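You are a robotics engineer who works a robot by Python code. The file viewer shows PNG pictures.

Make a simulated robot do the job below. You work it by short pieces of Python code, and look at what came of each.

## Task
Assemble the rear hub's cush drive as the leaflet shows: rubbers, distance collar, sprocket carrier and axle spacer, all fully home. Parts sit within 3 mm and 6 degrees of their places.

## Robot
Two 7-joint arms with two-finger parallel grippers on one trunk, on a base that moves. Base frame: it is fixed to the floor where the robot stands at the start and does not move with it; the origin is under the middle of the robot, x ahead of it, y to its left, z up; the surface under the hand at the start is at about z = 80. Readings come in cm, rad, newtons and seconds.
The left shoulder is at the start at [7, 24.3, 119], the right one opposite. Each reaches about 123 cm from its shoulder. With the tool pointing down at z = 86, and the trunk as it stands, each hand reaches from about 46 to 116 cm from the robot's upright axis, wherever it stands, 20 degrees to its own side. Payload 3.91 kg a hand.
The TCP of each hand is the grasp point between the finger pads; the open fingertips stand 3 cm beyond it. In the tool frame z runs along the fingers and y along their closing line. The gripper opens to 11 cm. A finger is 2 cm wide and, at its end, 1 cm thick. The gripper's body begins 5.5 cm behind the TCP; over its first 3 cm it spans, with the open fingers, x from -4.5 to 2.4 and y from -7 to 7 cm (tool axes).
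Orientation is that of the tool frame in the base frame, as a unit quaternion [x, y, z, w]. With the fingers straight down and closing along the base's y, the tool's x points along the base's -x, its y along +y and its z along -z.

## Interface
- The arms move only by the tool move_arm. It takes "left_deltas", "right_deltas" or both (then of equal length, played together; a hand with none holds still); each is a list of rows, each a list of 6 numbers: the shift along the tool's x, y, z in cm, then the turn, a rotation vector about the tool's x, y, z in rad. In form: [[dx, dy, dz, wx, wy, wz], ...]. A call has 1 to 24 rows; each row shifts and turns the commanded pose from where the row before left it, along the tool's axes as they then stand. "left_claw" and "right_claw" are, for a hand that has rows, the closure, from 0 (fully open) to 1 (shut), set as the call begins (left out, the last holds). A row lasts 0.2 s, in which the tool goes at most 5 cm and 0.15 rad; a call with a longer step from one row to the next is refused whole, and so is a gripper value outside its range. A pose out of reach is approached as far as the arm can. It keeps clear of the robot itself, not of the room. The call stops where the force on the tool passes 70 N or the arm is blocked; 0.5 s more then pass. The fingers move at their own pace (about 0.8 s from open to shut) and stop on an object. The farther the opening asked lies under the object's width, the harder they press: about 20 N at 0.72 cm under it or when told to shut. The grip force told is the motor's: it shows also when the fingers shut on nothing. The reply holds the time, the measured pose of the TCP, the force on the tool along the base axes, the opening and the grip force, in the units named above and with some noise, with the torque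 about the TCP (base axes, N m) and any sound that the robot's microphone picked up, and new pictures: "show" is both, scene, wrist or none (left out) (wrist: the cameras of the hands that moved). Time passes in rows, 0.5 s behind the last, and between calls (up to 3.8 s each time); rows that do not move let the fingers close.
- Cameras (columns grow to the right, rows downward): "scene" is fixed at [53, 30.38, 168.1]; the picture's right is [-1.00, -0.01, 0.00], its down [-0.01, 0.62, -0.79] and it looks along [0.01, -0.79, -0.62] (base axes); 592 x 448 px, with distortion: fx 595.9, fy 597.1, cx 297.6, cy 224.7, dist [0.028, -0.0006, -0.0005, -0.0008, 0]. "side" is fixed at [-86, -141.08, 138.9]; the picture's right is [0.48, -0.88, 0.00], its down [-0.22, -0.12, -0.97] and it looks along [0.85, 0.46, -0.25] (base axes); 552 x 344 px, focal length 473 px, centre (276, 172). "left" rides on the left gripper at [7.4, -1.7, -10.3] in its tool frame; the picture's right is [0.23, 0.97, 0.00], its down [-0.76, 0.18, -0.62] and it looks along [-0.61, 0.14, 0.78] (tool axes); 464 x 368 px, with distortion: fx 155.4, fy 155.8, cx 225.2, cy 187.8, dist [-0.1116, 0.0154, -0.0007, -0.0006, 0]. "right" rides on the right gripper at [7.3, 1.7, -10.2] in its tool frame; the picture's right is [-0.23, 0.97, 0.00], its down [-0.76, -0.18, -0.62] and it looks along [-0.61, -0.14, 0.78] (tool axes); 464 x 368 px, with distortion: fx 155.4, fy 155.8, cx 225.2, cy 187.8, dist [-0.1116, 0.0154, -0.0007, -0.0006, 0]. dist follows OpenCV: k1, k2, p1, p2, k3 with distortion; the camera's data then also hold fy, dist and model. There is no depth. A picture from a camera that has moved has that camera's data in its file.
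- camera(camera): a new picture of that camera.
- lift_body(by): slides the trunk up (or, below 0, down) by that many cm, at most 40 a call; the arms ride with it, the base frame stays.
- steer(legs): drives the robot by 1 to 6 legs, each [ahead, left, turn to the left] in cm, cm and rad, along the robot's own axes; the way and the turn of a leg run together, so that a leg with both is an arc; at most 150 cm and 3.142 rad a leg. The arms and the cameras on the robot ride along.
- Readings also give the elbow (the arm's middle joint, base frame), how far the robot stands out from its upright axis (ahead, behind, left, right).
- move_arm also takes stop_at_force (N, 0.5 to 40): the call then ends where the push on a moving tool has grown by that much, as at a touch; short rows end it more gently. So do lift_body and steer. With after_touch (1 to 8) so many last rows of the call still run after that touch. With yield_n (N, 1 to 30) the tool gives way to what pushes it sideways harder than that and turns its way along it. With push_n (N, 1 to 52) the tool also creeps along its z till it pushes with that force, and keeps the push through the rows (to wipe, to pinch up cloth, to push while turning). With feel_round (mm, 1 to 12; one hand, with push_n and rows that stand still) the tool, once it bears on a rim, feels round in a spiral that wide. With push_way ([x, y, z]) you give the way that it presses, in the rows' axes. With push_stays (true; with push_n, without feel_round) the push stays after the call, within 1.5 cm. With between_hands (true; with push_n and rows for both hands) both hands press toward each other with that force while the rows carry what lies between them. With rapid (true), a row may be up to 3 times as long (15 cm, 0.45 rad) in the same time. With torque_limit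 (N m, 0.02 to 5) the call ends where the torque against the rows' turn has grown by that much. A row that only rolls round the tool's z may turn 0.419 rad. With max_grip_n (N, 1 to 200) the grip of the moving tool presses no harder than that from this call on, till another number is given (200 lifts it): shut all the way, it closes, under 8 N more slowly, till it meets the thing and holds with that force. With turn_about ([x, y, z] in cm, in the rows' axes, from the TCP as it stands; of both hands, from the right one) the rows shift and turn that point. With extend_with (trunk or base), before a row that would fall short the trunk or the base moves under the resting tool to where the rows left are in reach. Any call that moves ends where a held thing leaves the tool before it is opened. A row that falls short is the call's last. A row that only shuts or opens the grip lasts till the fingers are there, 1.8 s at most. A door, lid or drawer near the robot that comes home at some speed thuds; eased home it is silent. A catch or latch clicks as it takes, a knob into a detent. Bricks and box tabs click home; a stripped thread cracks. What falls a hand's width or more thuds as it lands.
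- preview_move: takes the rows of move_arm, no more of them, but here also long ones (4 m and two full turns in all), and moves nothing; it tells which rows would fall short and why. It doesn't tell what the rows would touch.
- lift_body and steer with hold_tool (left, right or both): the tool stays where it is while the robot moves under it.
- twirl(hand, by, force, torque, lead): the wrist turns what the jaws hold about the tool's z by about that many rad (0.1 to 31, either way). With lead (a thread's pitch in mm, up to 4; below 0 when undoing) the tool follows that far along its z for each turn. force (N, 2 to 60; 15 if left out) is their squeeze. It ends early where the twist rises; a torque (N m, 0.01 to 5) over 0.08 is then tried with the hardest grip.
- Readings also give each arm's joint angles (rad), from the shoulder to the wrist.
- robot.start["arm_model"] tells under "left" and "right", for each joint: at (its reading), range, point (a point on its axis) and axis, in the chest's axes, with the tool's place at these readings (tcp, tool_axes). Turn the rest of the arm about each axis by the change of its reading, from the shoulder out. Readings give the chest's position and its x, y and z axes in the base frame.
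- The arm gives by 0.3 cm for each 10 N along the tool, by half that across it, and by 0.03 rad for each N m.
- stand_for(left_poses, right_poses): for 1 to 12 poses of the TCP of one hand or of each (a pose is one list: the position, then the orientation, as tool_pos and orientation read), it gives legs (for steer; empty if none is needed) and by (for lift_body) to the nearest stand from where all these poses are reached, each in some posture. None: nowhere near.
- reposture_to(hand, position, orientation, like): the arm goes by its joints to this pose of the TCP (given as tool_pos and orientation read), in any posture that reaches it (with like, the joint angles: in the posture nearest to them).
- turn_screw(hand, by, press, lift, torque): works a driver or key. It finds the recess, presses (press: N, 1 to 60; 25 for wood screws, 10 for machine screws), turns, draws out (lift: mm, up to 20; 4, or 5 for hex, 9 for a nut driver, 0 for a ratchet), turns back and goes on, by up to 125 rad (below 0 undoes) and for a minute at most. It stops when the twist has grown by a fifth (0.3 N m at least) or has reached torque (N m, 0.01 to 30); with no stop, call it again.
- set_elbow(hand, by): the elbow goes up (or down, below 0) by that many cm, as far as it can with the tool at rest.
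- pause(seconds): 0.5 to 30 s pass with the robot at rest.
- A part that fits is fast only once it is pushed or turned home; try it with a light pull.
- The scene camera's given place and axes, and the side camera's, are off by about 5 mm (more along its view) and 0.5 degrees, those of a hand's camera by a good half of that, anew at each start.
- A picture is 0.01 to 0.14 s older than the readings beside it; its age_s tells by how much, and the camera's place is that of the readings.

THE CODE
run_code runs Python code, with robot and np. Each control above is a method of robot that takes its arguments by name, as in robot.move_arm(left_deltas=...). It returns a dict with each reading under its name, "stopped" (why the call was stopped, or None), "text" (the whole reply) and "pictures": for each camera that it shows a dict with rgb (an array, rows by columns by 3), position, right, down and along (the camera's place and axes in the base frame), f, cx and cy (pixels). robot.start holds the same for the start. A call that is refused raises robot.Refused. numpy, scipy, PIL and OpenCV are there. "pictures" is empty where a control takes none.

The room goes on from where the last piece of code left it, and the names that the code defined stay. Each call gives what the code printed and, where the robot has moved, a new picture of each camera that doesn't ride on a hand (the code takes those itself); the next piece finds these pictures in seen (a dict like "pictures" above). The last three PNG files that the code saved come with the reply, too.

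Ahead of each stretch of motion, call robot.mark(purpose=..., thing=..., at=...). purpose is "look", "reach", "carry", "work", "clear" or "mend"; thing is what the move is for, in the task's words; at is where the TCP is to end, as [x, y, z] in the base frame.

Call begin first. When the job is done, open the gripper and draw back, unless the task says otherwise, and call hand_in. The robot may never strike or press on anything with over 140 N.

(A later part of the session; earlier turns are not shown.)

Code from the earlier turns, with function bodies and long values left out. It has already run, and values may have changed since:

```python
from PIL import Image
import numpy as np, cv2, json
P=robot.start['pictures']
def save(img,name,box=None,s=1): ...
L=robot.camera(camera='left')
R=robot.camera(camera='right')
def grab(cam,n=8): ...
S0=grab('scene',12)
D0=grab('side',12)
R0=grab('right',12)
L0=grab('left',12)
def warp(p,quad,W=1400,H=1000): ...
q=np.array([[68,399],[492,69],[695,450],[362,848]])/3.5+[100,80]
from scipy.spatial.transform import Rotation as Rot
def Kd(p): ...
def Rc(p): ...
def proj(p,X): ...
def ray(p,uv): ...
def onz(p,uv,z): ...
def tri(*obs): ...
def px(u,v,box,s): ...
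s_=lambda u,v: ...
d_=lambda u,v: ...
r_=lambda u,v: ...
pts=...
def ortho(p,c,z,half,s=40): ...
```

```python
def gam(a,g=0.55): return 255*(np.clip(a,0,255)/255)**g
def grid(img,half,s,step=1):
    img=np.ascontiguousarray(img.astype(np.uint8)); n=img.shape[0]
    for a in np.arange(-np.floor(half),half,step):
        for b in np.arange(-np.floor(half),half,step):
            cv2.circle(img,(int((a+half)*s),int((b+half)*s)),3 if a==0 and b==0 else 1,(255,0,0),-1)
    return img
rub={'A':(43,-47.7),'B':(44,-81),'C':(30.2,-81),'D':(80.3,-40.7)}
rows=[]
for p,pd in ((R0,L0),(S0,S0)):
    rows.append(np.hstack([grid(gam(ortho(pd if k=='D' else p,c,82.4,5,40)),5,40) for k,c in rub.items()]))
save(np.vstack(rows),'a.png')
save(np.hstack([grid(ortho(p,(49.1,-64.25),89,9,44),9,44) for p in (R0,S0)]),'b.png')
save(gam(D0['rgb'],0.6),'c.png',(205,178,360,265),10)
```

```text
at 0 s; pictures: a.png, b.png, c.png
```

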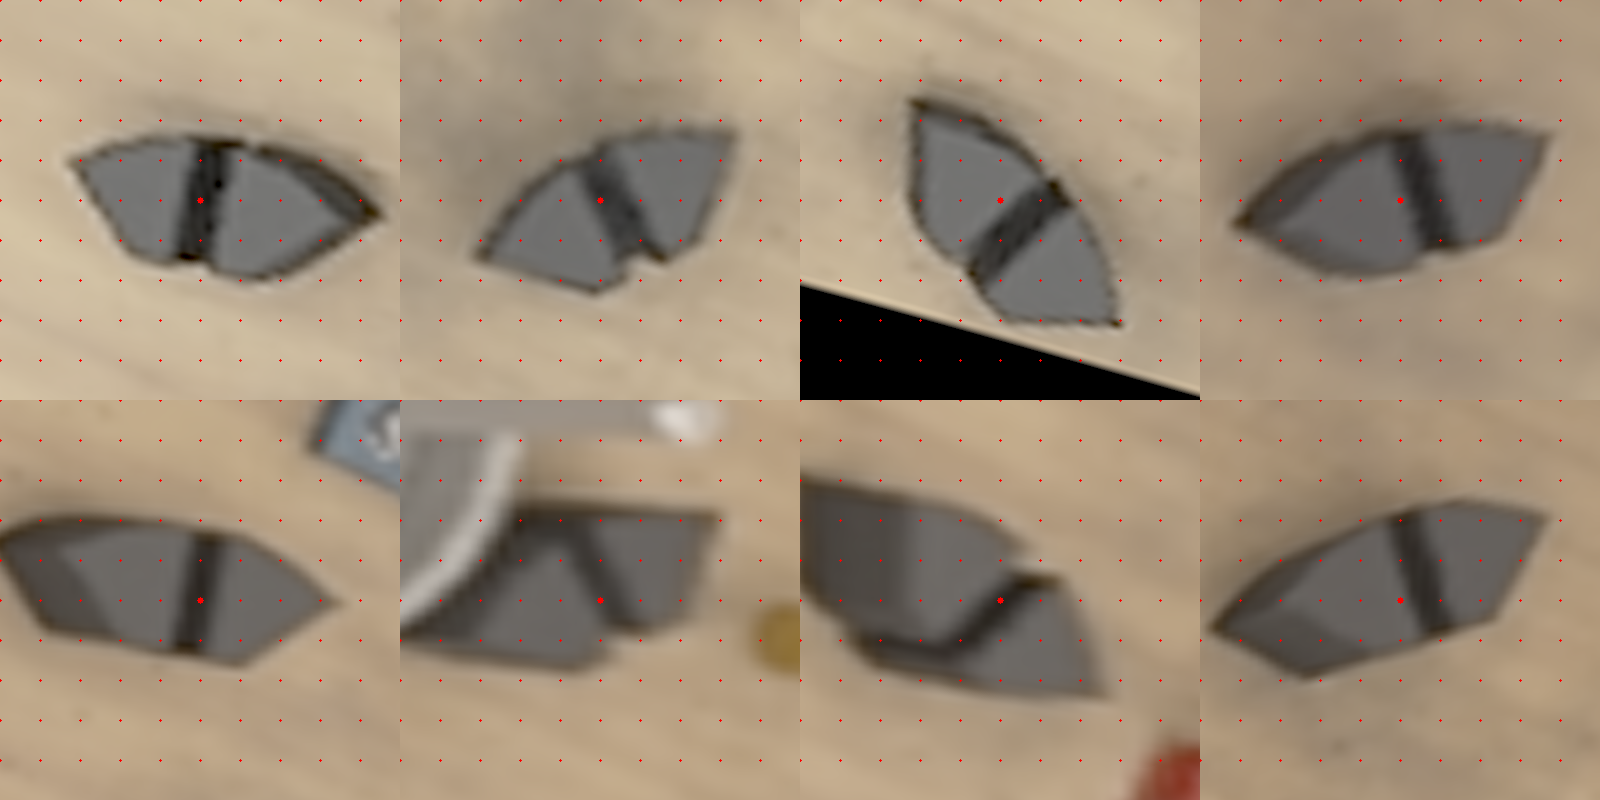

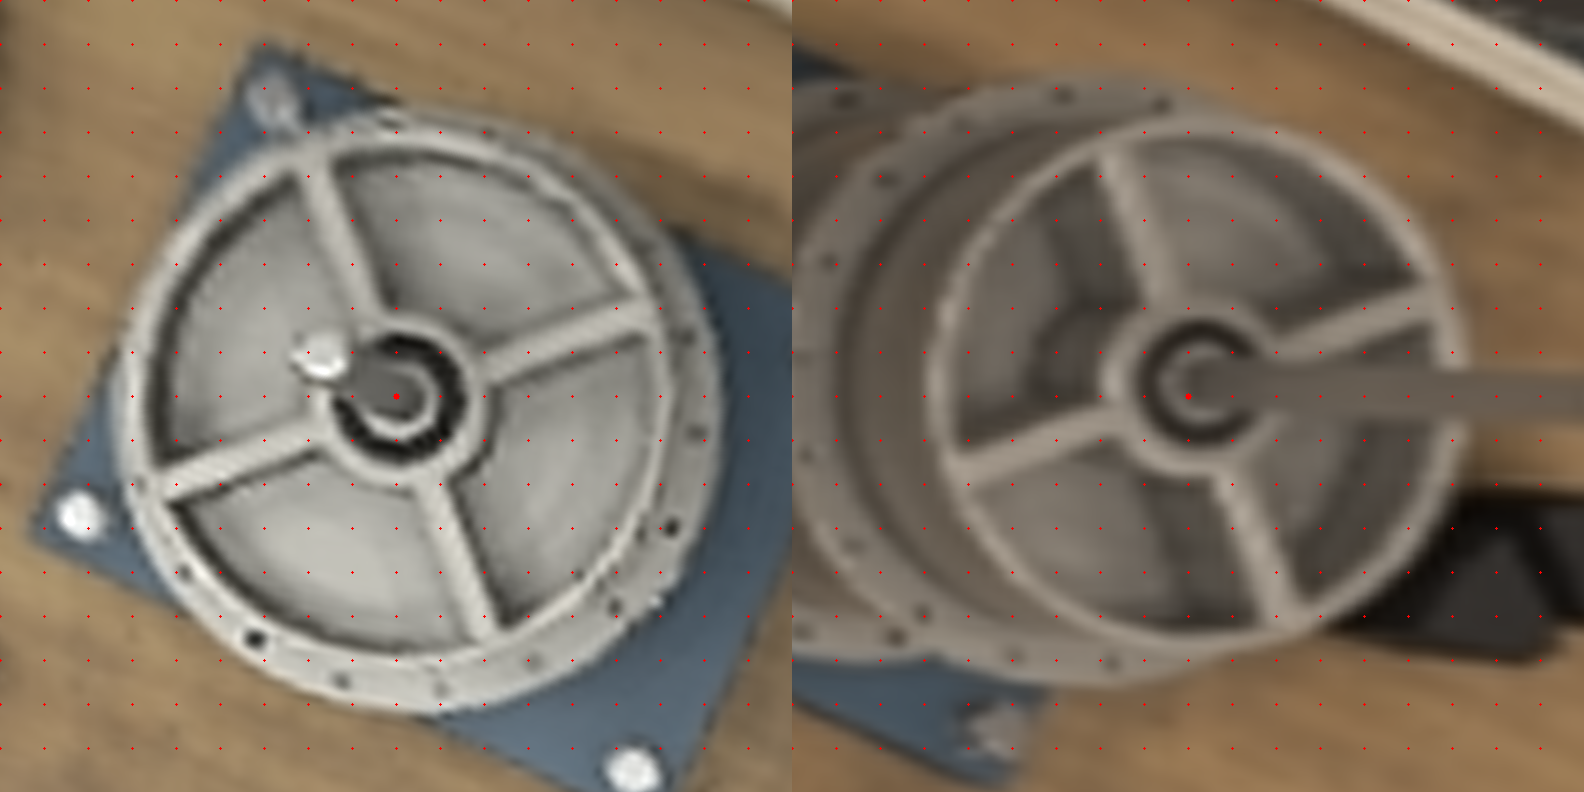

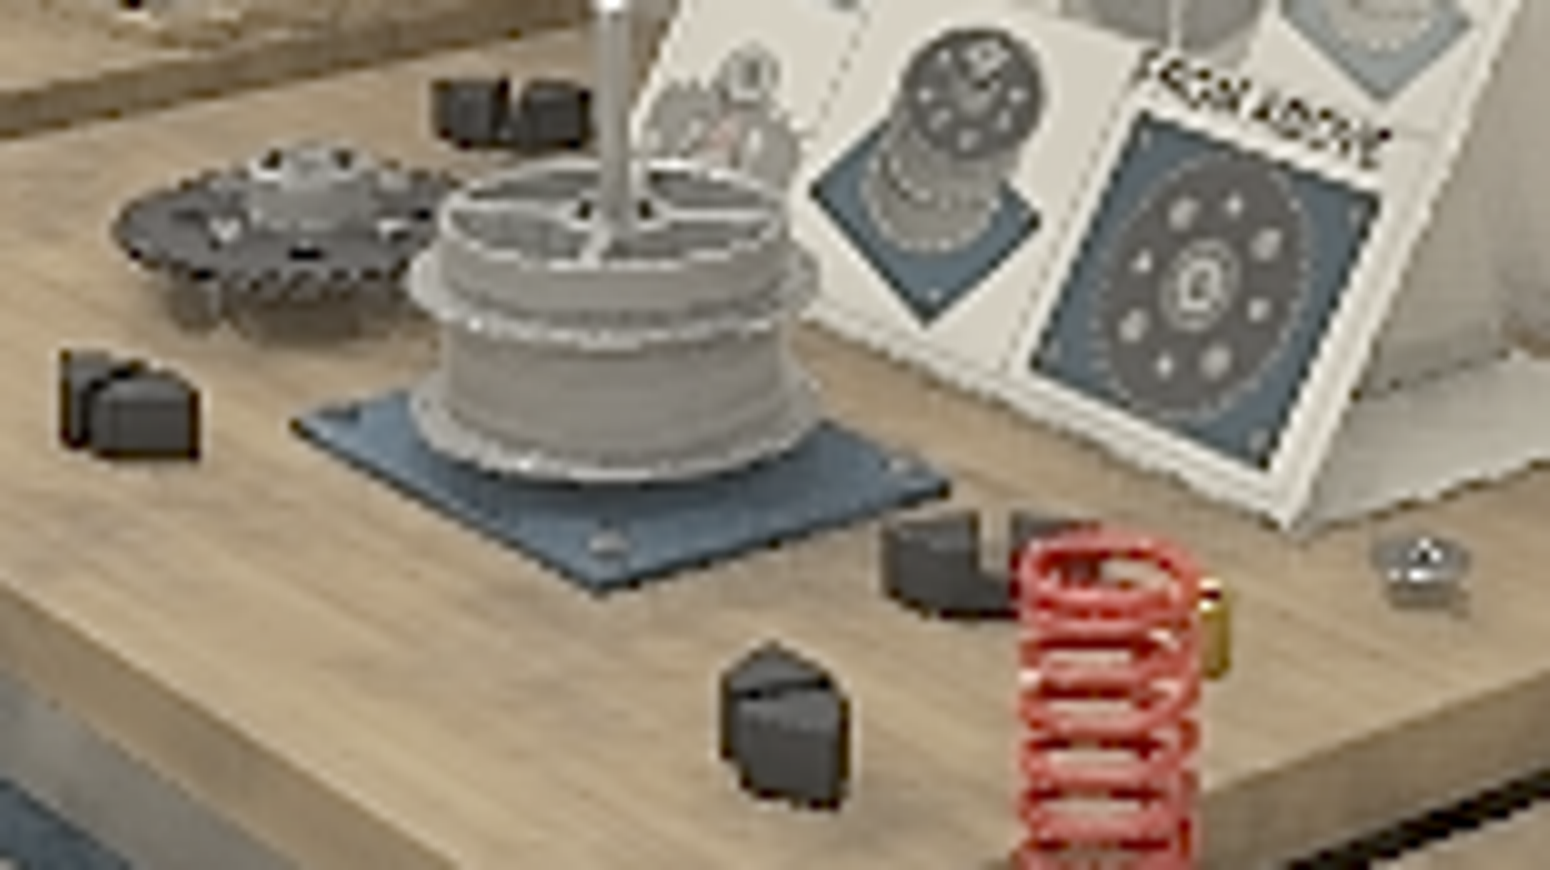

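```python
ps=[robot.camera(camera='right')['pictures']['right'] for _ in range(6)]
print(np.array([np.r_[q['position'],q['along']*100] for q in ps]))
print(np.std([q['rgb'].astype(float) for q in ps],0).mean())
print('spring top',tri((S0,s_(1153,265)),(D0,d_(812,795))))
print('damper top',tri((S0,s_(1081,45)),(D0,d_(1254,610))))
def Rz(a): c,s=np.cos(a),np.sin(a); return np.array([[c,-s,0],[s,c,0],[0,0,1.]])
def rub_outline(sh,n=6):
    ri,ro,d,w=sh['ri'],sh['ro'],sh['d'],sh['w']
    ao=np.linspace(np.arcsin(w/2/ro),np.pi/4-np.arcsin(d/ro),n); ai=np.linspace(np.pi/4-np.arcsin(d/ri),np.arcsin(w/2/ri),3)
    return np.vstack([np.c_[ro*np.cos(ao),ro*np.sin(ao)],np.c_[ri*np.cos(ai),ri*np.sin(ai)]])  # ccw, +y block
XC=4.25
def rub_faces(sh):
    o=rub_outline(sh); F=[]
    def prism(o,z0,z1,labs,top):
        F.append((np.c_[o,np.full(len(o),z1)],np.array([0,0,1.]),top))
        for i in range(len(o)):
            a,b=o[i],o[(i+1)%len(o)]; e=b-a; nrm=np.array([e[1],-e[0],0]); nrm/=np.linalg.norm(nrm)
            F.append((np.array([[*a,z0],[*b,z0],[*b,z1],[*a,z1]]),nrm,labs[i]))
    n=len(o); h=sh['h']
    web=np.array([[o[-1,0],-o[-1,1]],[o[0,0],-o[0,1]],o[0],o[-1]])
    prism(web,-h,-h+sh['web'],[3,2,3,2],3)
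    labs=[2]*(n-1)+[3]
    prism(o,-h,0,labs,1)
    o2=(o*[1,-1])[::-1]; prism(o2,-h,0,labs,1)
    return [(v-[XC,0,0],nr,l) for v,nr,l in F]   # origin: top face, on the line through the tips
def render(p,faces,Rm,t,box,ss=6,nl=4):
    x0,y0,x1,y1=box; W,H=(x1-x0)*ss,(y1-y0)*ss
    lab=np.zeros((H,W),np.uint8); items=[]
    cl=Rm.T@(p['position']-t)
    for i,(v,nr,l) in enumerate(faces):
        if nr@(cl-v[0])<=0: continue
        grp=0 if i<5 else (2 if (v[:,1].mean()*cl[1]>0) else 1)
        if i<5: grp=1.5
        items.append((grp,l==1,-np.linalg.norm(v.mean(0)-cl),i))
    for *_,i in sorted(items):
        v,nr,l=faces[i]; uv=proj(p,v@Rm.T+t); q=((uv-[x0,y0]+.5)*ss-.5)*16
        cv2.fillPoly(lab,[np.round(q).astype(np.int32)],int(l),cv2.LINE_8,4)
    return np.stack([cv2.resize((lab==l).astype(np.float32),(x1-x0,y1-y0),interpolation=cv2.INTER_AREA) for l in range(nl)],-1)
def gray(p): return p['rgb'].astype(np.float32)@np.float32([.45,.4,.15])
def bbox(p,X,m=4):
    uv=proj(p,X); H,W=p['rgb'].shape[:2]
    return (max(0,int(uv[:,0].min())-m),max(0,int(uv[:,1].min())-m),min(W,int(uv[:,0].max())+m+1),min(H,int(uv[:,1].max())+m+1))
SH=dict(ri=2.35,ro=5.5,d=0.55,w=0.9,h=2.5,web=0.5)
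def rres(p,sh,Rm,t,box,mask,blur=0.6,ss=8):
    M=render(p,rub_faces(sh),Rm,t,box,ss); M=cv2.GaussianBlur(M,(0,0),blur)
    g=gray(p)[box[1]:box[3],box[0]:box[2]]; g=np.log(g+40)*60 if False else g
    yy,xx=np.mgrid[:g.shape[0],:g.shape[1]]/20.
    A=np.concatenate([M,(M[...,0]*xx)[...,None],(M[...,0]*yy)[...,None]],-1)[mask]
    c=np.linalg.lstsq(A,g[mask],rcond=None)[0]
    return A@c-g[mask]
def mkmask(p,sh,Rm,t,box,r=3):
    M=render(p,rub_faces(sh),Rm,t,box); return cv2.dilate((M[...,0]<.9).astype(np.uint8),np.ones((2*r+1,2*r+1)))>0
def gn(f,x0,steps,it=12):
    x=np.array(x0,float); st=np.array(steps,float); r=f(x); lam=1e-3
    for k in range(it):
        J=np.stack([(f(x+np.eye(len(x))[i]*st)-f(x-np.eye(len(x))[i]*st))/2 for i in range(len(x))],1)
        ok=False
        for _ in range(6):
            H=J.T@J; dx=-np.linalg.solve(H+lam*np.diag(np.diag(H))+1e-9*np.eye(len(x)),J.T@r); r2=f(x+dx*st)
            if r2@r2<r@r: x=x+dx*st; r=r2; lam/=3; ok=True; break
            lam*=8
        if not ok or np.abs(dx).max()<0.03: break
    return x,np.sqrt(np.mean(r**2))
init={'A':(43.5,-47.85,-10),'B':(44.15,-81.2,27),'C':(29.6,-81.45,-45),'D':(80.85,-40.9,16)}
views=[(R0,'A'),(R0,'B'),(R0,'C'),(L0,'D'),(S0,'A'),(S0,'C'),(S0,'D')]
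def allv(Rm,t,sh=None): return np.vstack([f[0] for f in rub_faces(sh or SH)])@Rm.T+t
VV=[]
for p,k in views:
    x=np.array(init[k],float)
    for rep in range(2):
        Rm,t=Rz(np.radians(x[2])),np.array([x[0],x[1],82.5]); box=bbox(p,allv(Rm,t),6); m=mkmask(p,SH,Rm,t,box,4 if rep==0 else 3)
        x,e=gn(lambda x:rres(p,SH,Rz(np.radians(x[2])),np.array([x[0],x[1],82.5]),box,m),x,[.05,.05,1])
    VV.append((p,k,x,box,m)); print(k,x,e)
keys=['ri','ro','d','w','h']
def f(x):
    sh=dict(SH,**dict(zip(keys,x[:5])))
    return np.concatenate([rres(p,sh,Rz(np.radians(x[7+3*i])),np.array([x[5+3*i],x[6+3*i],80+sh['h']]),box,m) for i,(p,k,_,box,m) in enumerate(VV)])
x,e=gn(f,np.r_[[SH[k] for k in keys],np.concatenate([v[2] for v in VV])],[.05]*5+[.05,.05,1]*len(VV),6)
print(x[:5],e); print(x[5:].reshape(-1,3))
```

```text
[[ 44.33 -71.82 131.37  60.73 -14.06 -78.19]
 [ 44.33 -71.82 131.37  60.73 -14.06 -78.19]
 [ 44.33 -71.82 131.37  60.73 -14.06 -78.19]
 [ 44.33 -71.82 131.37  60.73 -14.06 -78.19]
 [ 44.33 -71.82 131.37  60.73 -14.06 -78.19]
 [ 44.33 -71.82 131.37  60.73 -14.06 -78.19]]
3.7346399601531
spring top (array([ 22.27, -94.32,  91.62]), [array([-0.1, -0.1]), array([-0.1,  0.1])])
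damper top (array([  26.14, -109.89,  100.48]), [array([0.1, 0.3]), array([ 0.2, -0.3])])
A [ 43.26 -47.9  -11.04] 11.344413072974573
B [ 44.04 -81.3   26.54] 9.087356623120506
C [ 29.65 -81.59 -47.27] 10.767156886345594
D [ 80.84 -41.11  17.75] 8.227183479326682
A [ 43.68 -47.65 -11.57] 7.062488453025104
C [ 30.31 -81.11 -47.  ] 6.840759663441982
D [ 81.4  -40.97  17.11] 7.71805812386061
[2.55 5.68 0.62 0.96 2.55] 8.378848705247467
[[ 43.08 -47.88 -11.15]
 [ 43.9  -81.37  27.14]
 [ 29.55 -81.45 -47.15]
 [ 80.68 -41.17  16.96]
 [ 43.51 -47.63 -12.15]
 [ 30.2  -81.   -46.3 ]
 [ 81.23 -41.    16.89]]
at 0 s; pictures: none, as the robot has not moved
```

```python
for i in range(3):
    r=robot.pause(seconds=0.5); q=robot.camera(camera='right')['pictures']['right']
    print(r['t'],r['right_tool_pos'],r['right_orientation'],q['position'],q['along']*100,q['right']*100,r['right_joint angles'])
RD=np.diag([-1.,1,-1])
def Rt(psi): return Rz(np.radians(psi))@RD
AM=robot.start['arm_model']['right']
def fk(qj,chest=None):
    T=np.eye(4); pts=[]
    for i in range(7):
        a=np.array(AM['axis'][i]); a=a/np.linalg.norm(a); p=np.array(AM['point'][i]); Rm=Rot.from_rotvec(a*(qj[i]-AM['at'][i])).as_matrix()
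        pts.append(T[:3,:3]@p+T[:3,3]); A=np.eye(4); A[:3,:3]=Rm; A[:3,3]=p-Rm@p; T=T@A
    Cp=np.array(robot.start['chest position']); CA=np.array(robot.start['chest axes']).T
    return Cp+CA@(T[:3,:3]@AM['tcp']+T[:3,3]), CA@T[:3,:3]@np.array(AM['tool_axes']).T, [Cp+CA@p for p in pts]
print(fk(r['right_joint angles'])[:2])
def rows_from(poses):
    out=[]
    for (p0,R0_),(p1,R1) in zip(poses[:-1],poses[1:]):
        out.append([float(v) for v in np.r_[R0_.T@(np.array(p1)-p0),Rot.from_matrix(R0_.T@R1).as_rotvec()]])
    return out
def prev(seq):
    P=[(np.array(r['right_tool_pos']),Rt(0))]+[(np.array(s[:3],float),Rt(s[3])) for s in seq]
    print(robot.preview_move(right_deltas=rows_from(P))['text'])
prev([(44,-81.3,92,27),(44,-81.3,84.5,27),(44,-81.3,98,27),(45.2,-62.5,98,155.6),(45.2,-62.5,92,155.6),(45.2,-62.5,102,155.6),(36,-75,100,50),(29.6,-81.5,84.5,-47),(29.6,-81.5,98,-47),(47.3,-68,92,-114.4),(47.3,-68,103,-114.4),(43,-47.9,84.5,-11),(53,-66,103,-24),(53,-66,92,-24),(80.8,-41,84.5,17),(51,-60,92,65.6)])
```

```text
0.5 [51.55, -73.68, 120.92] [0.0, 1.0, 0.001, 0.0] [ 44.37 -71.87 131.37] [ 60.66 -13.98 -78.26] [22.74 97.38  0.22] [-1.098, 1.482, 1.564, 1.843, 1.656, -2.023, 0.202]
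1.0 [51.54, -73.68, 120.92] [0.0, 1.0, 0.001, 0.0] [ 44.36 -71.86 131.37] [ 60.66 -13.99 -78.26] [22.74 97.38  0.21] [-1.098, 1.482, 1.564, 1.843, 1.656, -2.023, 0.202]
1.5 [51.54, -73.68, 120.92] [0.0, 1.0, 0.001, 0.0] [ 44.37 -71.86 131.37] [ 60.65 -13.99 -78.27] [22.74 97.38  0.21] [-1.098, 1.482, 1.564, 1.843, 1.656, -2.023, 0.202]
(array([ 50.62, -73.09, 121.74]), array([[-1.  , -0.  ,  0.01],
       [-0.  ,  1.  , -0.  ],
       [-0.01, -0.  , -1.  ]]))
every row is in reach
at 2 s; pictures: scene, side
```

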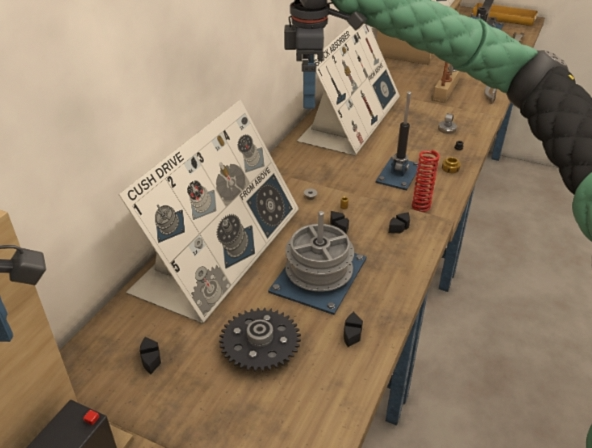

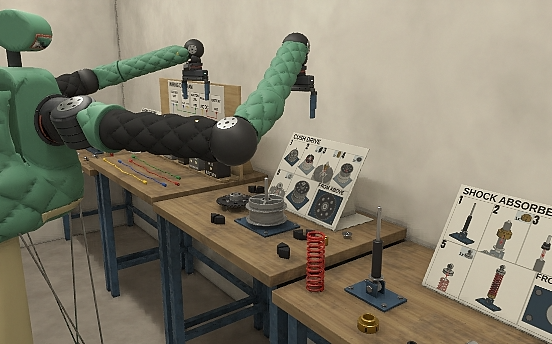

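```python
class St: pass
st=St(); st.p=np.array(r['right_tool_pos'],float); st.psi=0.0; st.r=r
def meas(r=None):
    r=r or st.r; Rm=Rot.from_quat(r['right_orientation']).as_matrix(); return np.array(r['right_tool_pos'],float),Rm
def info(r):
    p,Rm=meas(r); e=Rot.from_matrix(Rm@Rt(st.psi).T).as_rotvec()
    print('t',r['t'],'stop',r['stopped'],'pos',p,'err',p-st.p,'roterr deg',np.degrees(e),'F',r['right_contact_force'],'T',r['right_wrist_torque'],'gap',r['right_finger_gap'],'grip',r['right_gripper_force'],'q',r['right_joint angles'],'elb',r['right_elbow'])
    for k in r:
        if 'sound' in k or 'heard' in k: print(k,r[k])
def plan(wps,v=4.0,w=0.135,blend=4.0,nmin=2,start=None):
    W=np.array([np.r_[st.p,st.psi] if start is None else start]+[list(x) for x in wps],float)
    pts=[W[0]]
    for i in range(1,len(W)-1):
        a,b,c=W[i-1],W[i],W[i+1]; la=np.linalg.norm((b-a)[:3]); lc=np.linalg.norm((c-b)[:3])
        s=b+(a-b)*min(.5,blend/max(la,1e-6)); e=b+(c-b)*min(.5,blend/max(lc,1e-6))
        for t in np.linspace(0,1,15): pts.append((1-t)**2*s+2*t*(1-t)*b+t*t*e)
    pts.append(W[-1]); pts=np.array(pts); d=np.diff(pts,axis=0)
    c=np.maximum(np.linalg.norm(d[:,:3],axis=1)/v,np.abs(np.radians(d[:,3]))/w)+1e-9; s=np.r_[0,np.cumsum(c)]
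    n=max(nmin,int(np.ceil(s[-1]+2.0)) if s[-1]>2 else int(np.ceil(s[-1]+0.8)))
    i=np.arange(n)+.5; sp=np.minimum(1,np.minimum(i,n-i)/2.0); u=np.r_[0,np.cumsum(sp)]; u*=s[-1]/u[-1]
    return np.stack([np.interp(u,s,pts[:,k]) for k in range(4)],1)
def clo(gap): return float(np.clip(1-gap/11.0,0,1))
def go(wps,gap=None,v=4.0,w=0.135,blend=4.0,nmin=2,hold=0,**kw):
    Q=plan(wps,v,w,blend,nmin); rows=rows_from([(q[:3],Rt(q[3])) for q in Q])+[[0.]*6]*hold
    if gap is not None: kw['right_claw']=clo(gap)
    k=0
    while k<len(rows):
        ch=rows[k:k+24]; r=robot.move_arm(right_deltas=ch,**kw); st.r=r; k+=len(ch)
        if r['stopped']: break
    if r['stopped']: st.p=meas(r)[0]
    else: st.p=Q[-1,:3].copy(); st.psi=Q[-1,3]
    info(r); return r
def grip(gap,n=1,**kw):
    r=robot.move_arm(right_deltas=[[0.]*6]*n,right_claw=clo(gap),**kw); st.r=r; info(r); return r
def snap(n=10):
    p=grab('right',n); p['tp'],p['tR']=meas(); p['gap']=st.r['right_finger_gap']; return p
R0['tp'],R0['tR']=meas(robot.start); R0['gap']=11
robot.mark(purpose='reach',thing='rubber',at=[43.9,-81.35,84.7])
r=go([(43.9,-81.35,99,27),(43.9,-81.35,90,27)],gap=9.0)
print(r['text'])
V={'start':R0}; V['B1']=snap(); save(V['B1']['rgb'],'a.png',None,3)
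```

```text
t 4.8 stop None pos [ 43.76 -81.15  90.43] err [-0.14  0.2   0.43] roterr deg [ 0.14 -0.08  0.07] F [-0.4, 0.3, 0.0] T [0.03, -0.01, 0.0] gap 9.02 grip 0.0 q [-0.883, 1.154, 0.969, 1.878, 1.332, -1.681, -0.515] elb [-6.88, -74.97, 105.05]
t: 4.8
left_tool_pos: [85.63, -7.18, 120.51]
left_orientation: [0.0, 1.0, 0.001, -0.001]
left_contact_force: [0.4, -0.4, -0.5]
left_wrist_torque: [-0.01, -0.01, -0.03]
left_finger_gap: 10.97
left_gripper_force: 0.0
left_joint angles: [1.689, 0.257, -1.337, 1.339, -1.52, 1.848, -2.039]
left_elbow: [59.74, 34.36, 126.29]
right_tool_pos: [43.76, -81.15, 90.43]
right_orientation: [-0.234, 0.972, 0.001, 0.001]
right_contact_force: [-0.4, 0.3, 0.0]
right_wrist_torque: [0.03, -0.01, 0.0]
right_finger_gap: 9.02
right_gripper_force: 0.0
right_joint angles: [-0.883, 1.154, 0.969, 1.878, 1.332, -1.681, -0.515]
right_elbow: [-6.88, -74.97, 105.05]
right joints allow a turn about the tool's z of: [3.665, -2.443]
trunk travel left (down, up): [-63.5, 30.5]
robot x, y, heading: [0.0, 0.07, 0.0]
stands out: [91.7, 27.0, 43.0, 87.2]
chest position: [0.9, -0.57, 118.9]
chest axes: [[1.0, 0.0001, -0.0073], [0.0, 1.0, 0.005], [0.0073, -0.005, 1.0]]
at 5 s; pictures: scene, side, a.png
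```

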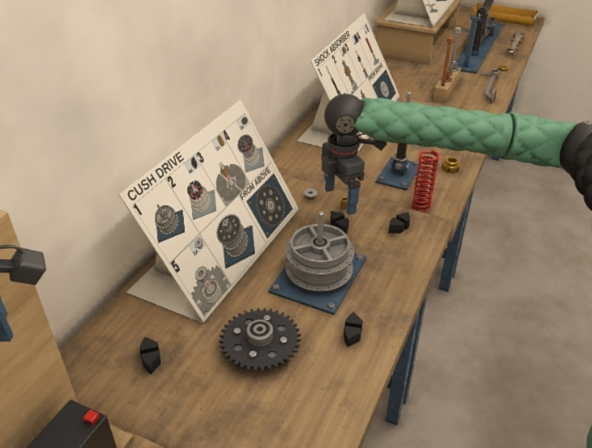

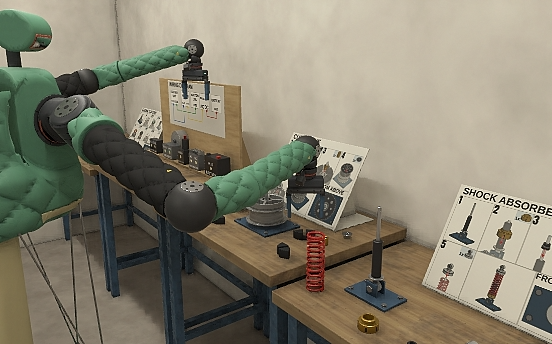

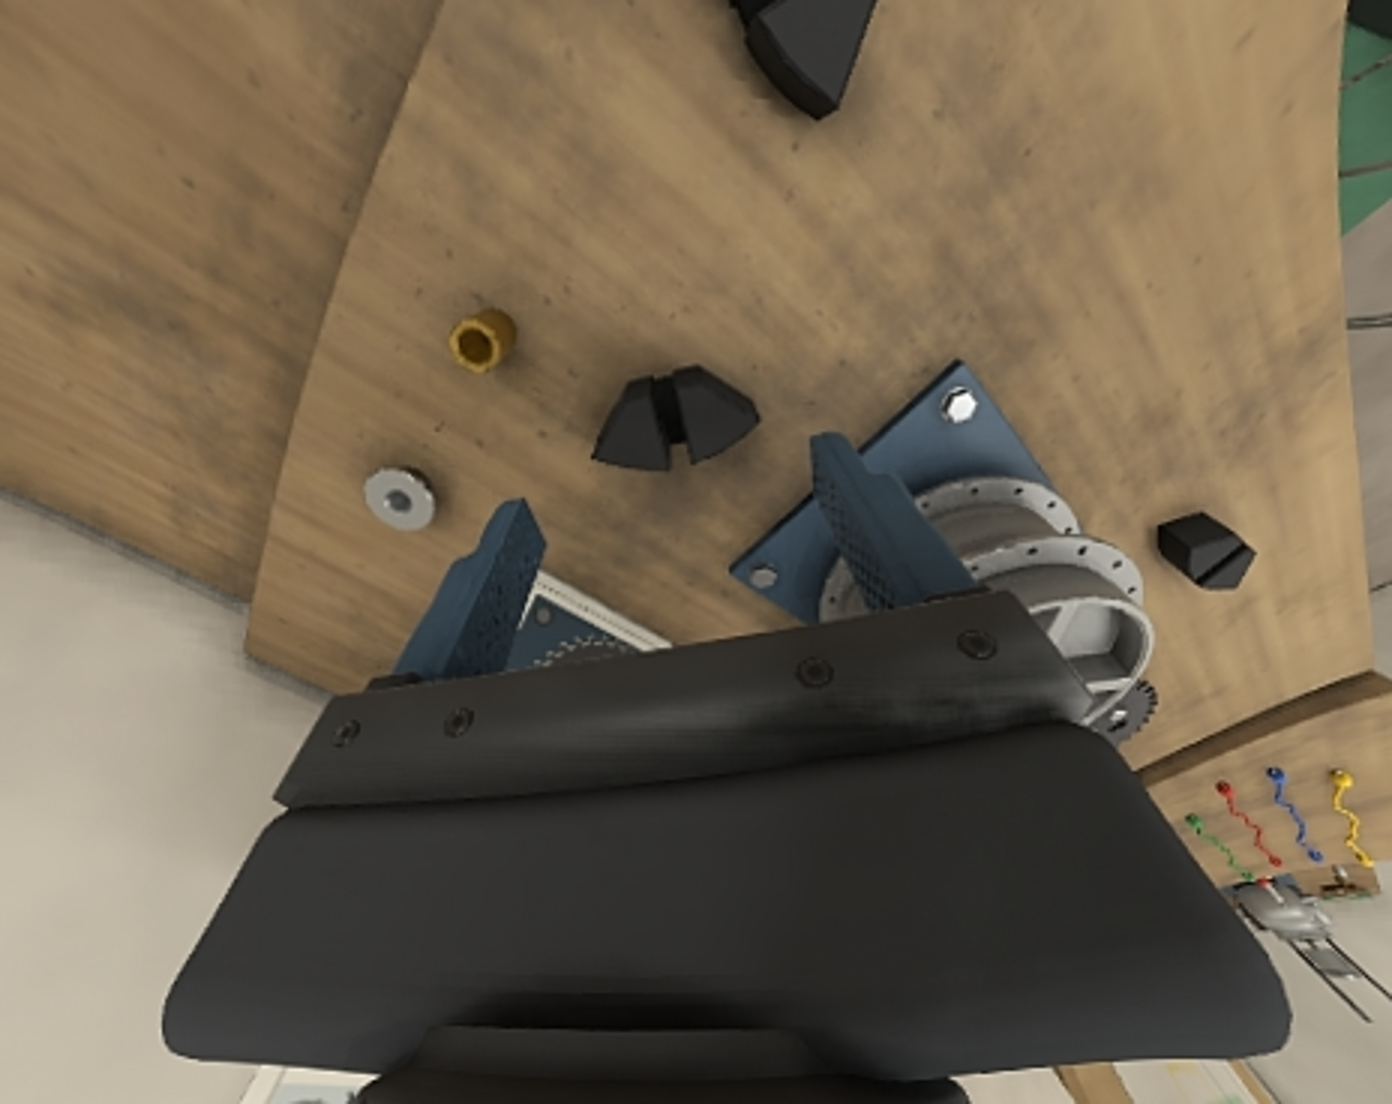

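```python
p=V['B1']; print(p['tR'].T@(p['position']-p['tp']), R0['tR'].T@(R0['position']-R0['tp']))
print(Rc(p)@p['tR'],'\n',Rc(R0)@R0['tR'])
def overlay(p,polys,box,s,name,g=0.6,col=(255,0,0),ret=False):
    im=Image.fromarray(gam(p['rgb'],g).astype(np.uint8)).crop(box); im=np.array(im.resize((im.width*s,im.height*s),Image.BICUBIC))
    for X in polys:
        q=((proj(p,X)-box[:2]+.5)*s-.5)
        if len(q)==1: cv2.circle(im,tuple(np.round(q[0]).astype(int).tolist()),3,col,-1)
        else: cv2.polylines(im,[np.round(q*16).astype(np.int32)],True,col,1,cv2.LINE_AA,4)
    if ret: return im
    Image.fromarray(im).save(name)
SH.update(ri=2.5,ro=5.6,d=0.6,w=0.95,h=2.5)
x=np.array([43.9,-81.35,27,82.5])
for rep in range(2):
    Rm,t=Rz(np.radians(x[2])),np.array([x[0],x[1],x[3]]); box=bbox(p,allv(Rm,t),6); m=mkmask(p,SH,Rm,t,box,4 if rep==0 else 3)
    x[:3],e=gn(lambda x:rres(p,SH,Rz(np.radians(x[2])),np.array([x[0],x[1],82.5]),box,m),x[:3],[.03,.03,.5])
print(x,e)
keys=['ri','ro','d','w','h','web']
y,e=gn(lambda y:rres(p,dict(zip(keys,y[3:])),Rz(np.radians(y[2])),np.array([y[0],y[1],80+y[7]]),box,m),np.r_[x[:3],[SH[k] for k in keys]],[.03,.03,.5]+[.03]*6)
print(y,e)
sh=dict(zip(keys,y[3:])); Rm,t=Rz(np.radians(y[2])),np.array([y[0],y[1],80+y[7]])
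fing=lambda p,g,wd=1.0:[np.array([[wd,s*g/2,3],[wd,s*(g/2+1),3],[-wd,s*(g/2+1),3],[-wd,s*g/2,3]])@p['tR'].T+p['tp'] for s in (1,-1)]
overlay(p,[f[0]@Rm.T+t for f in rub_faces(sh) if f[2]==1]+fing(p,9.02),(150,110,310,220),10,'a.png')
save(gam(p['rgb'],0.5),'b.png',(190,110,262,165),20)
save(gam(p['rgb'],0.8),'c.png',(110,90,190,185),12)
```

```text
[  7.31   1.57 -10.25] [  7.18   1.82 -10.44]
[[-0.23  0.97 -0.  ]
 [-0.76 -0.18 -0.62]
 [-0.61 -0.14  0.78]] 
 [[-0.23  0.97 -0.  ]
 [-0.76 -0.18 -0.62]
 [-0.61 -0.14  0.78]]
[ 44.06 -81.29  26.26  82.5 ] 9.509538057111948
[ 43.92 -81.35  25.97   2.63   5.68   0.63   0.92   2.82   0.51] 8.42984002601939
at 5 s; pictures: a.png, b.png, c.png
```

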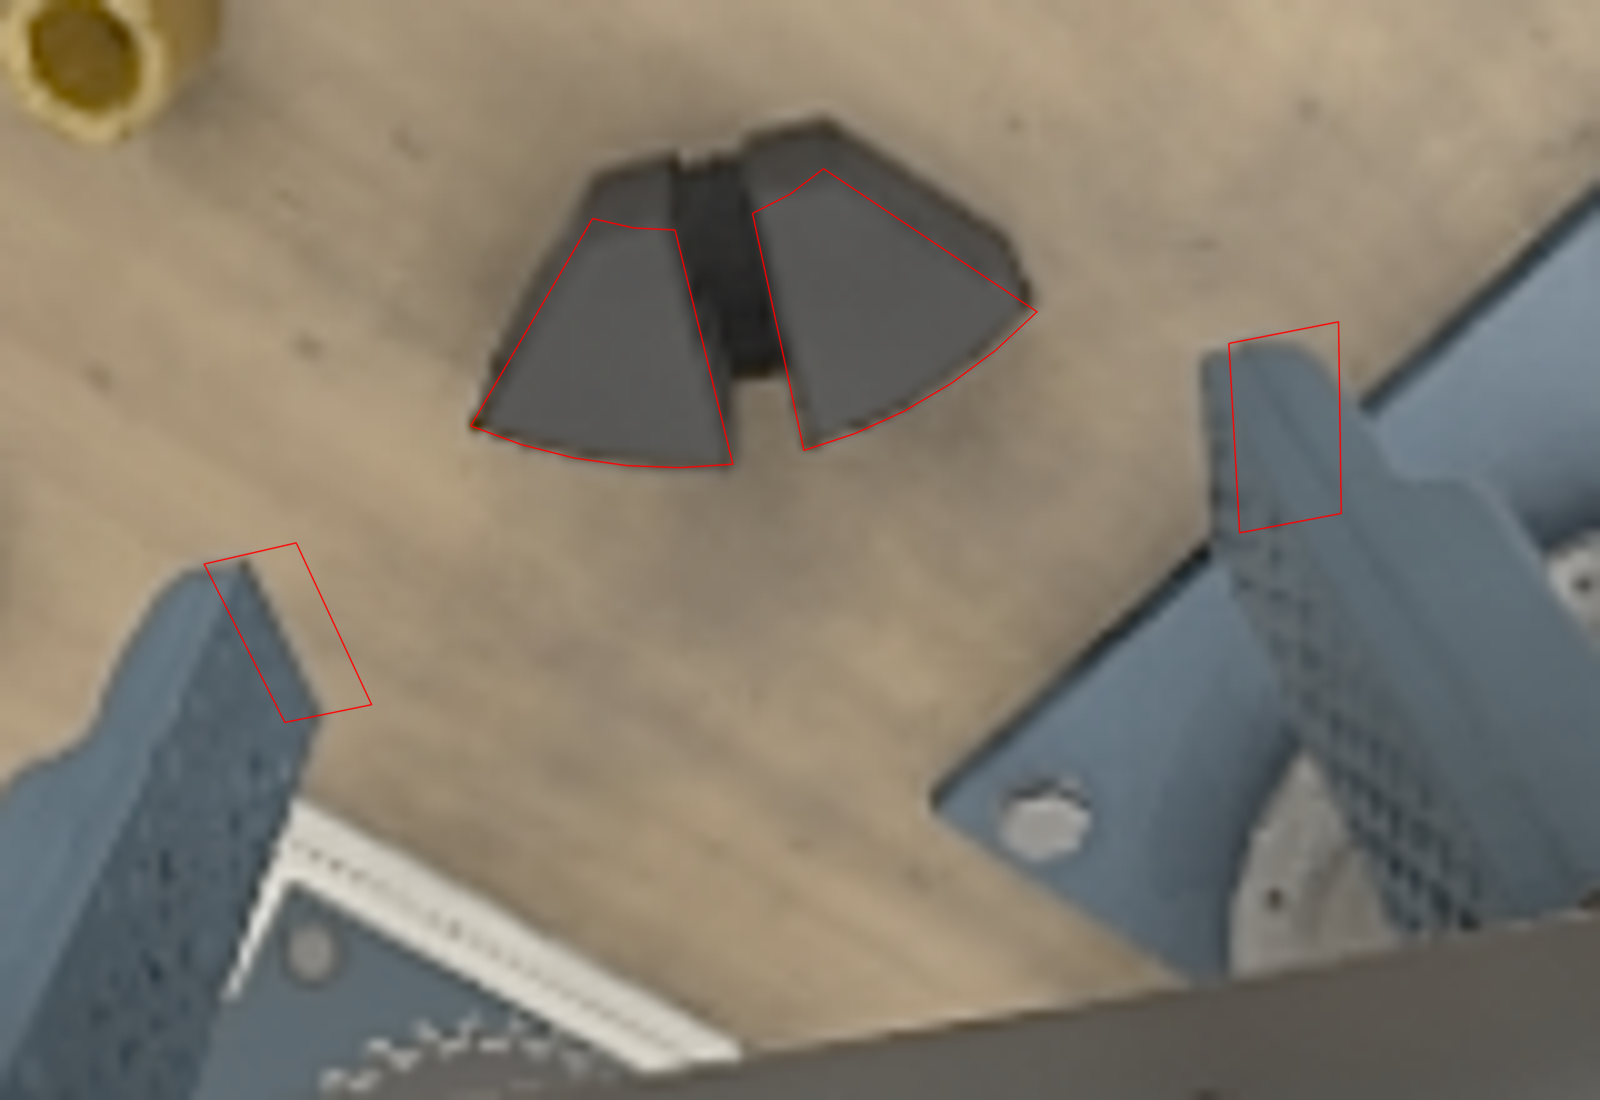

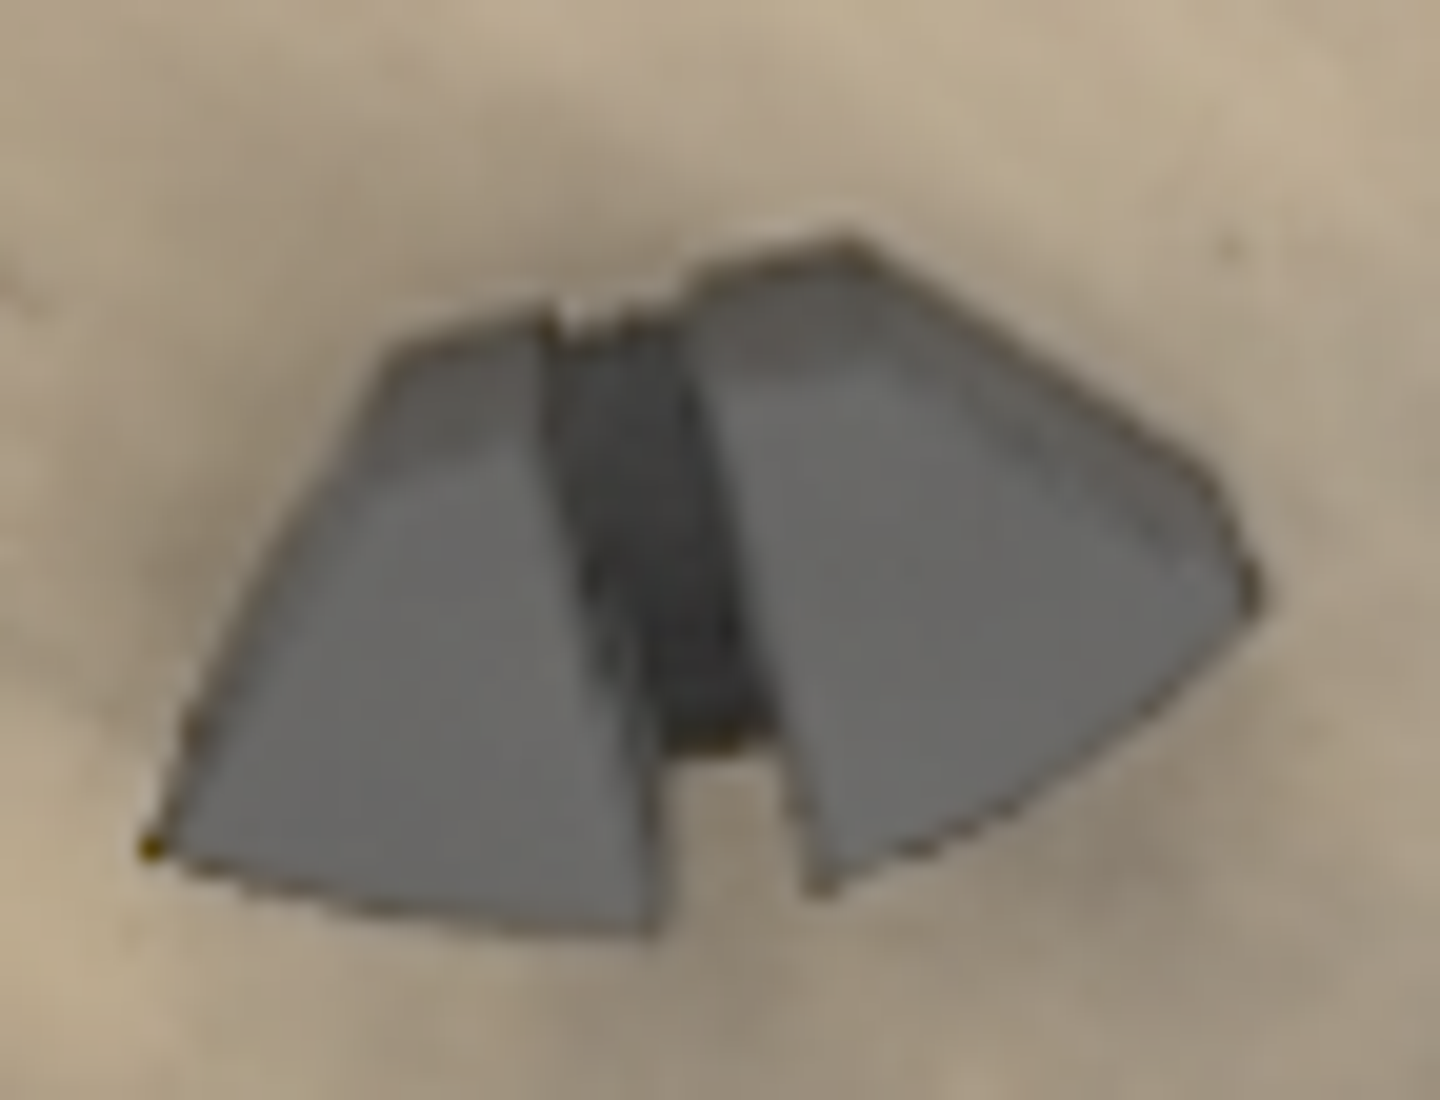

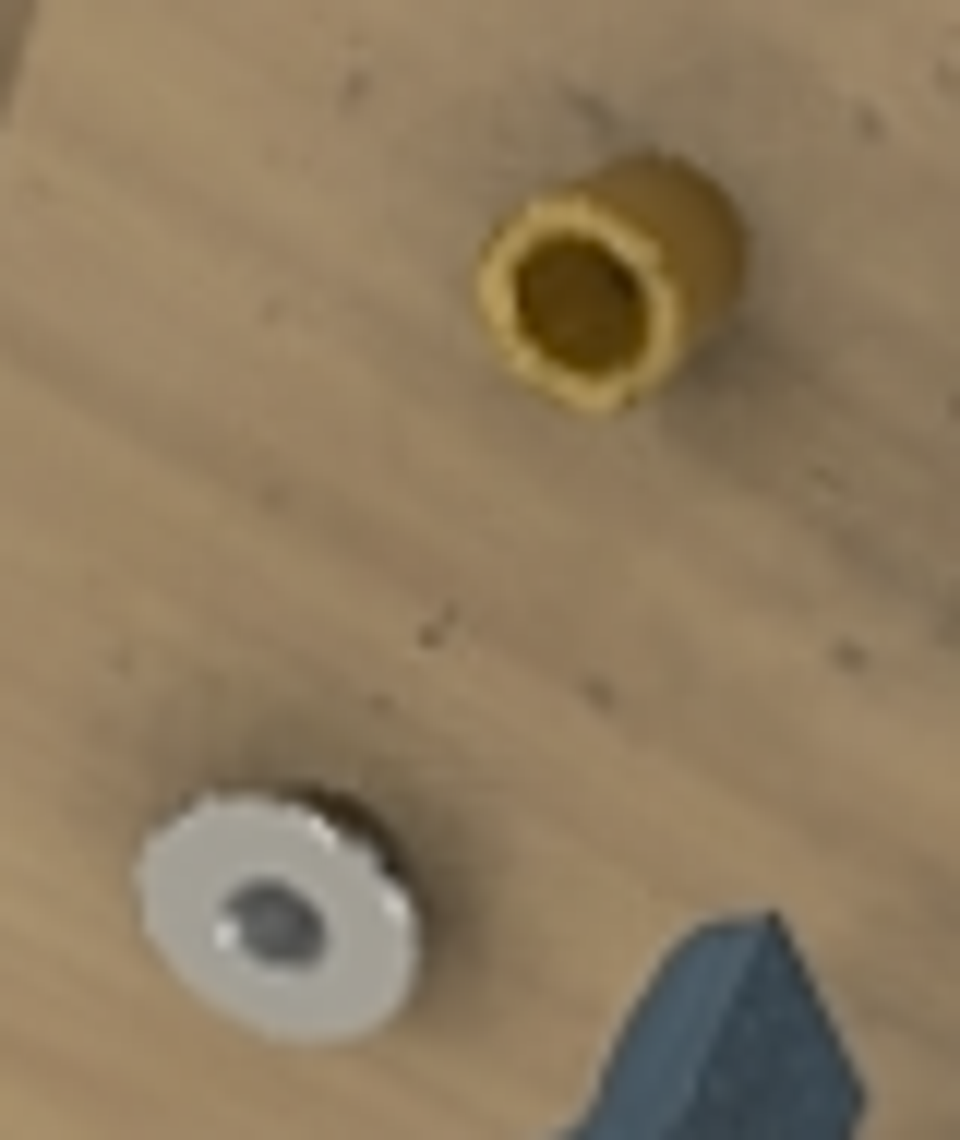

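```python
q=robot.camera(camera='right')['pictures']['right']; print(q['position'],V['B1']['position'])
for i in range(2):
    r=robot.pause(seconds=0.5); q=robot.camera(camera='right')['pictures']['right']
    tp,tR=meas(r)
    print(r['t'],r['right_tool_pos'],r['right_orientation'],q['position'],tR.T@(q['position']-tp),r['right_joint angles'])
    print((Rc(q)@tR*100).ravel())
print((Rc(R0)@R0['tR']*100).ravel())
st.r=r
```

```text
[ 36.52 -83.1  100.66] [ 36.52 -83.1  100.66]
5.3 [43.77, -81.16, 90.41] [-0.234, 0.972, 0.002, 0.001] [ 36.54 -83.11 100.65] [  7.3    1.59 -10.26] [-0.883, 1.154, 0.969, 1.878, 1.333, -1.681, -0.515]
[-22.75  97.38  -0.02 -76.25 -17.83 -62.19 -60.56 -14.13  78.31]
5.8 [43.77, -81.15, 90.42] [-0.234, 0.972, 0.002, 0.001] [ 36.54 -83.11 100.66] [  7.3    1.58 -10.26] [-0.883, 1.154, 0.969, 1.878, 1.333, -1.681, -0.515]
[-22.75  97.38  -0.02 -76.25 -17.83 -62.19 -60.56 -14.14  78.31]
[-22.74  97.38  -0.16 -76.12 -17.88 -62.34 -60.73 -14.06  78.19]
at 6 s; pictures: scene, side
```

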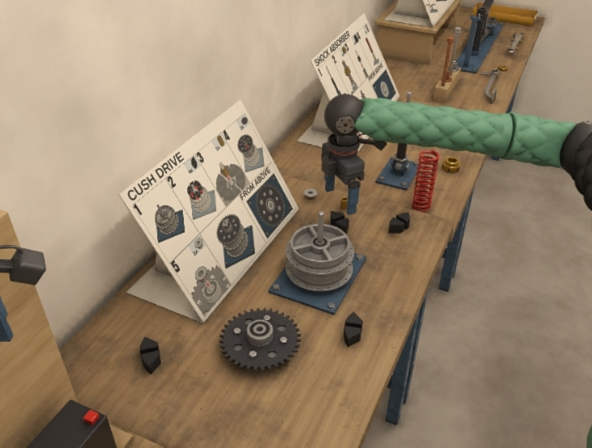

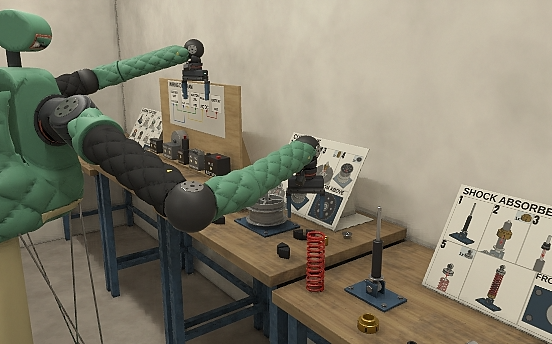

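```python
V['B1']=snap(16)
def zoom(p,box,s,g=0.7):
    im=Image.fromarray(gam(p['rgb'],g).astype(np.uint8)).crop(box); im=np.array(im.resize((im.width*s,im.height*s),Image.BICUBIC))
    for u in range(box[0],box[2]):
        for v in range(box[1],box[3]):
            if u%5==0 and v%5==0:
                c=(int((u-box[0]+.5)*s),int((v-box[1]+.5)*s)); cv2.circle(im,c,2,(255,0,0),-1)
                if u%10==0 and v%10==0: cv2.putText(im,f'{u},{v}',(c[0]+3,c[1]-3),0,0.4,(255,255,0),1)
    return im
save(np.vstack([np.hstack([zoom(p,b,16) for b in bs]) for p,bs in ((R0,[(145,160,190,200),(268,134,313,174)]),(V['B1'],[(150,160,195,200),(258,136,303,176)]))]),'a.png')
```

```text
at 6 s; pictures: a.png
```

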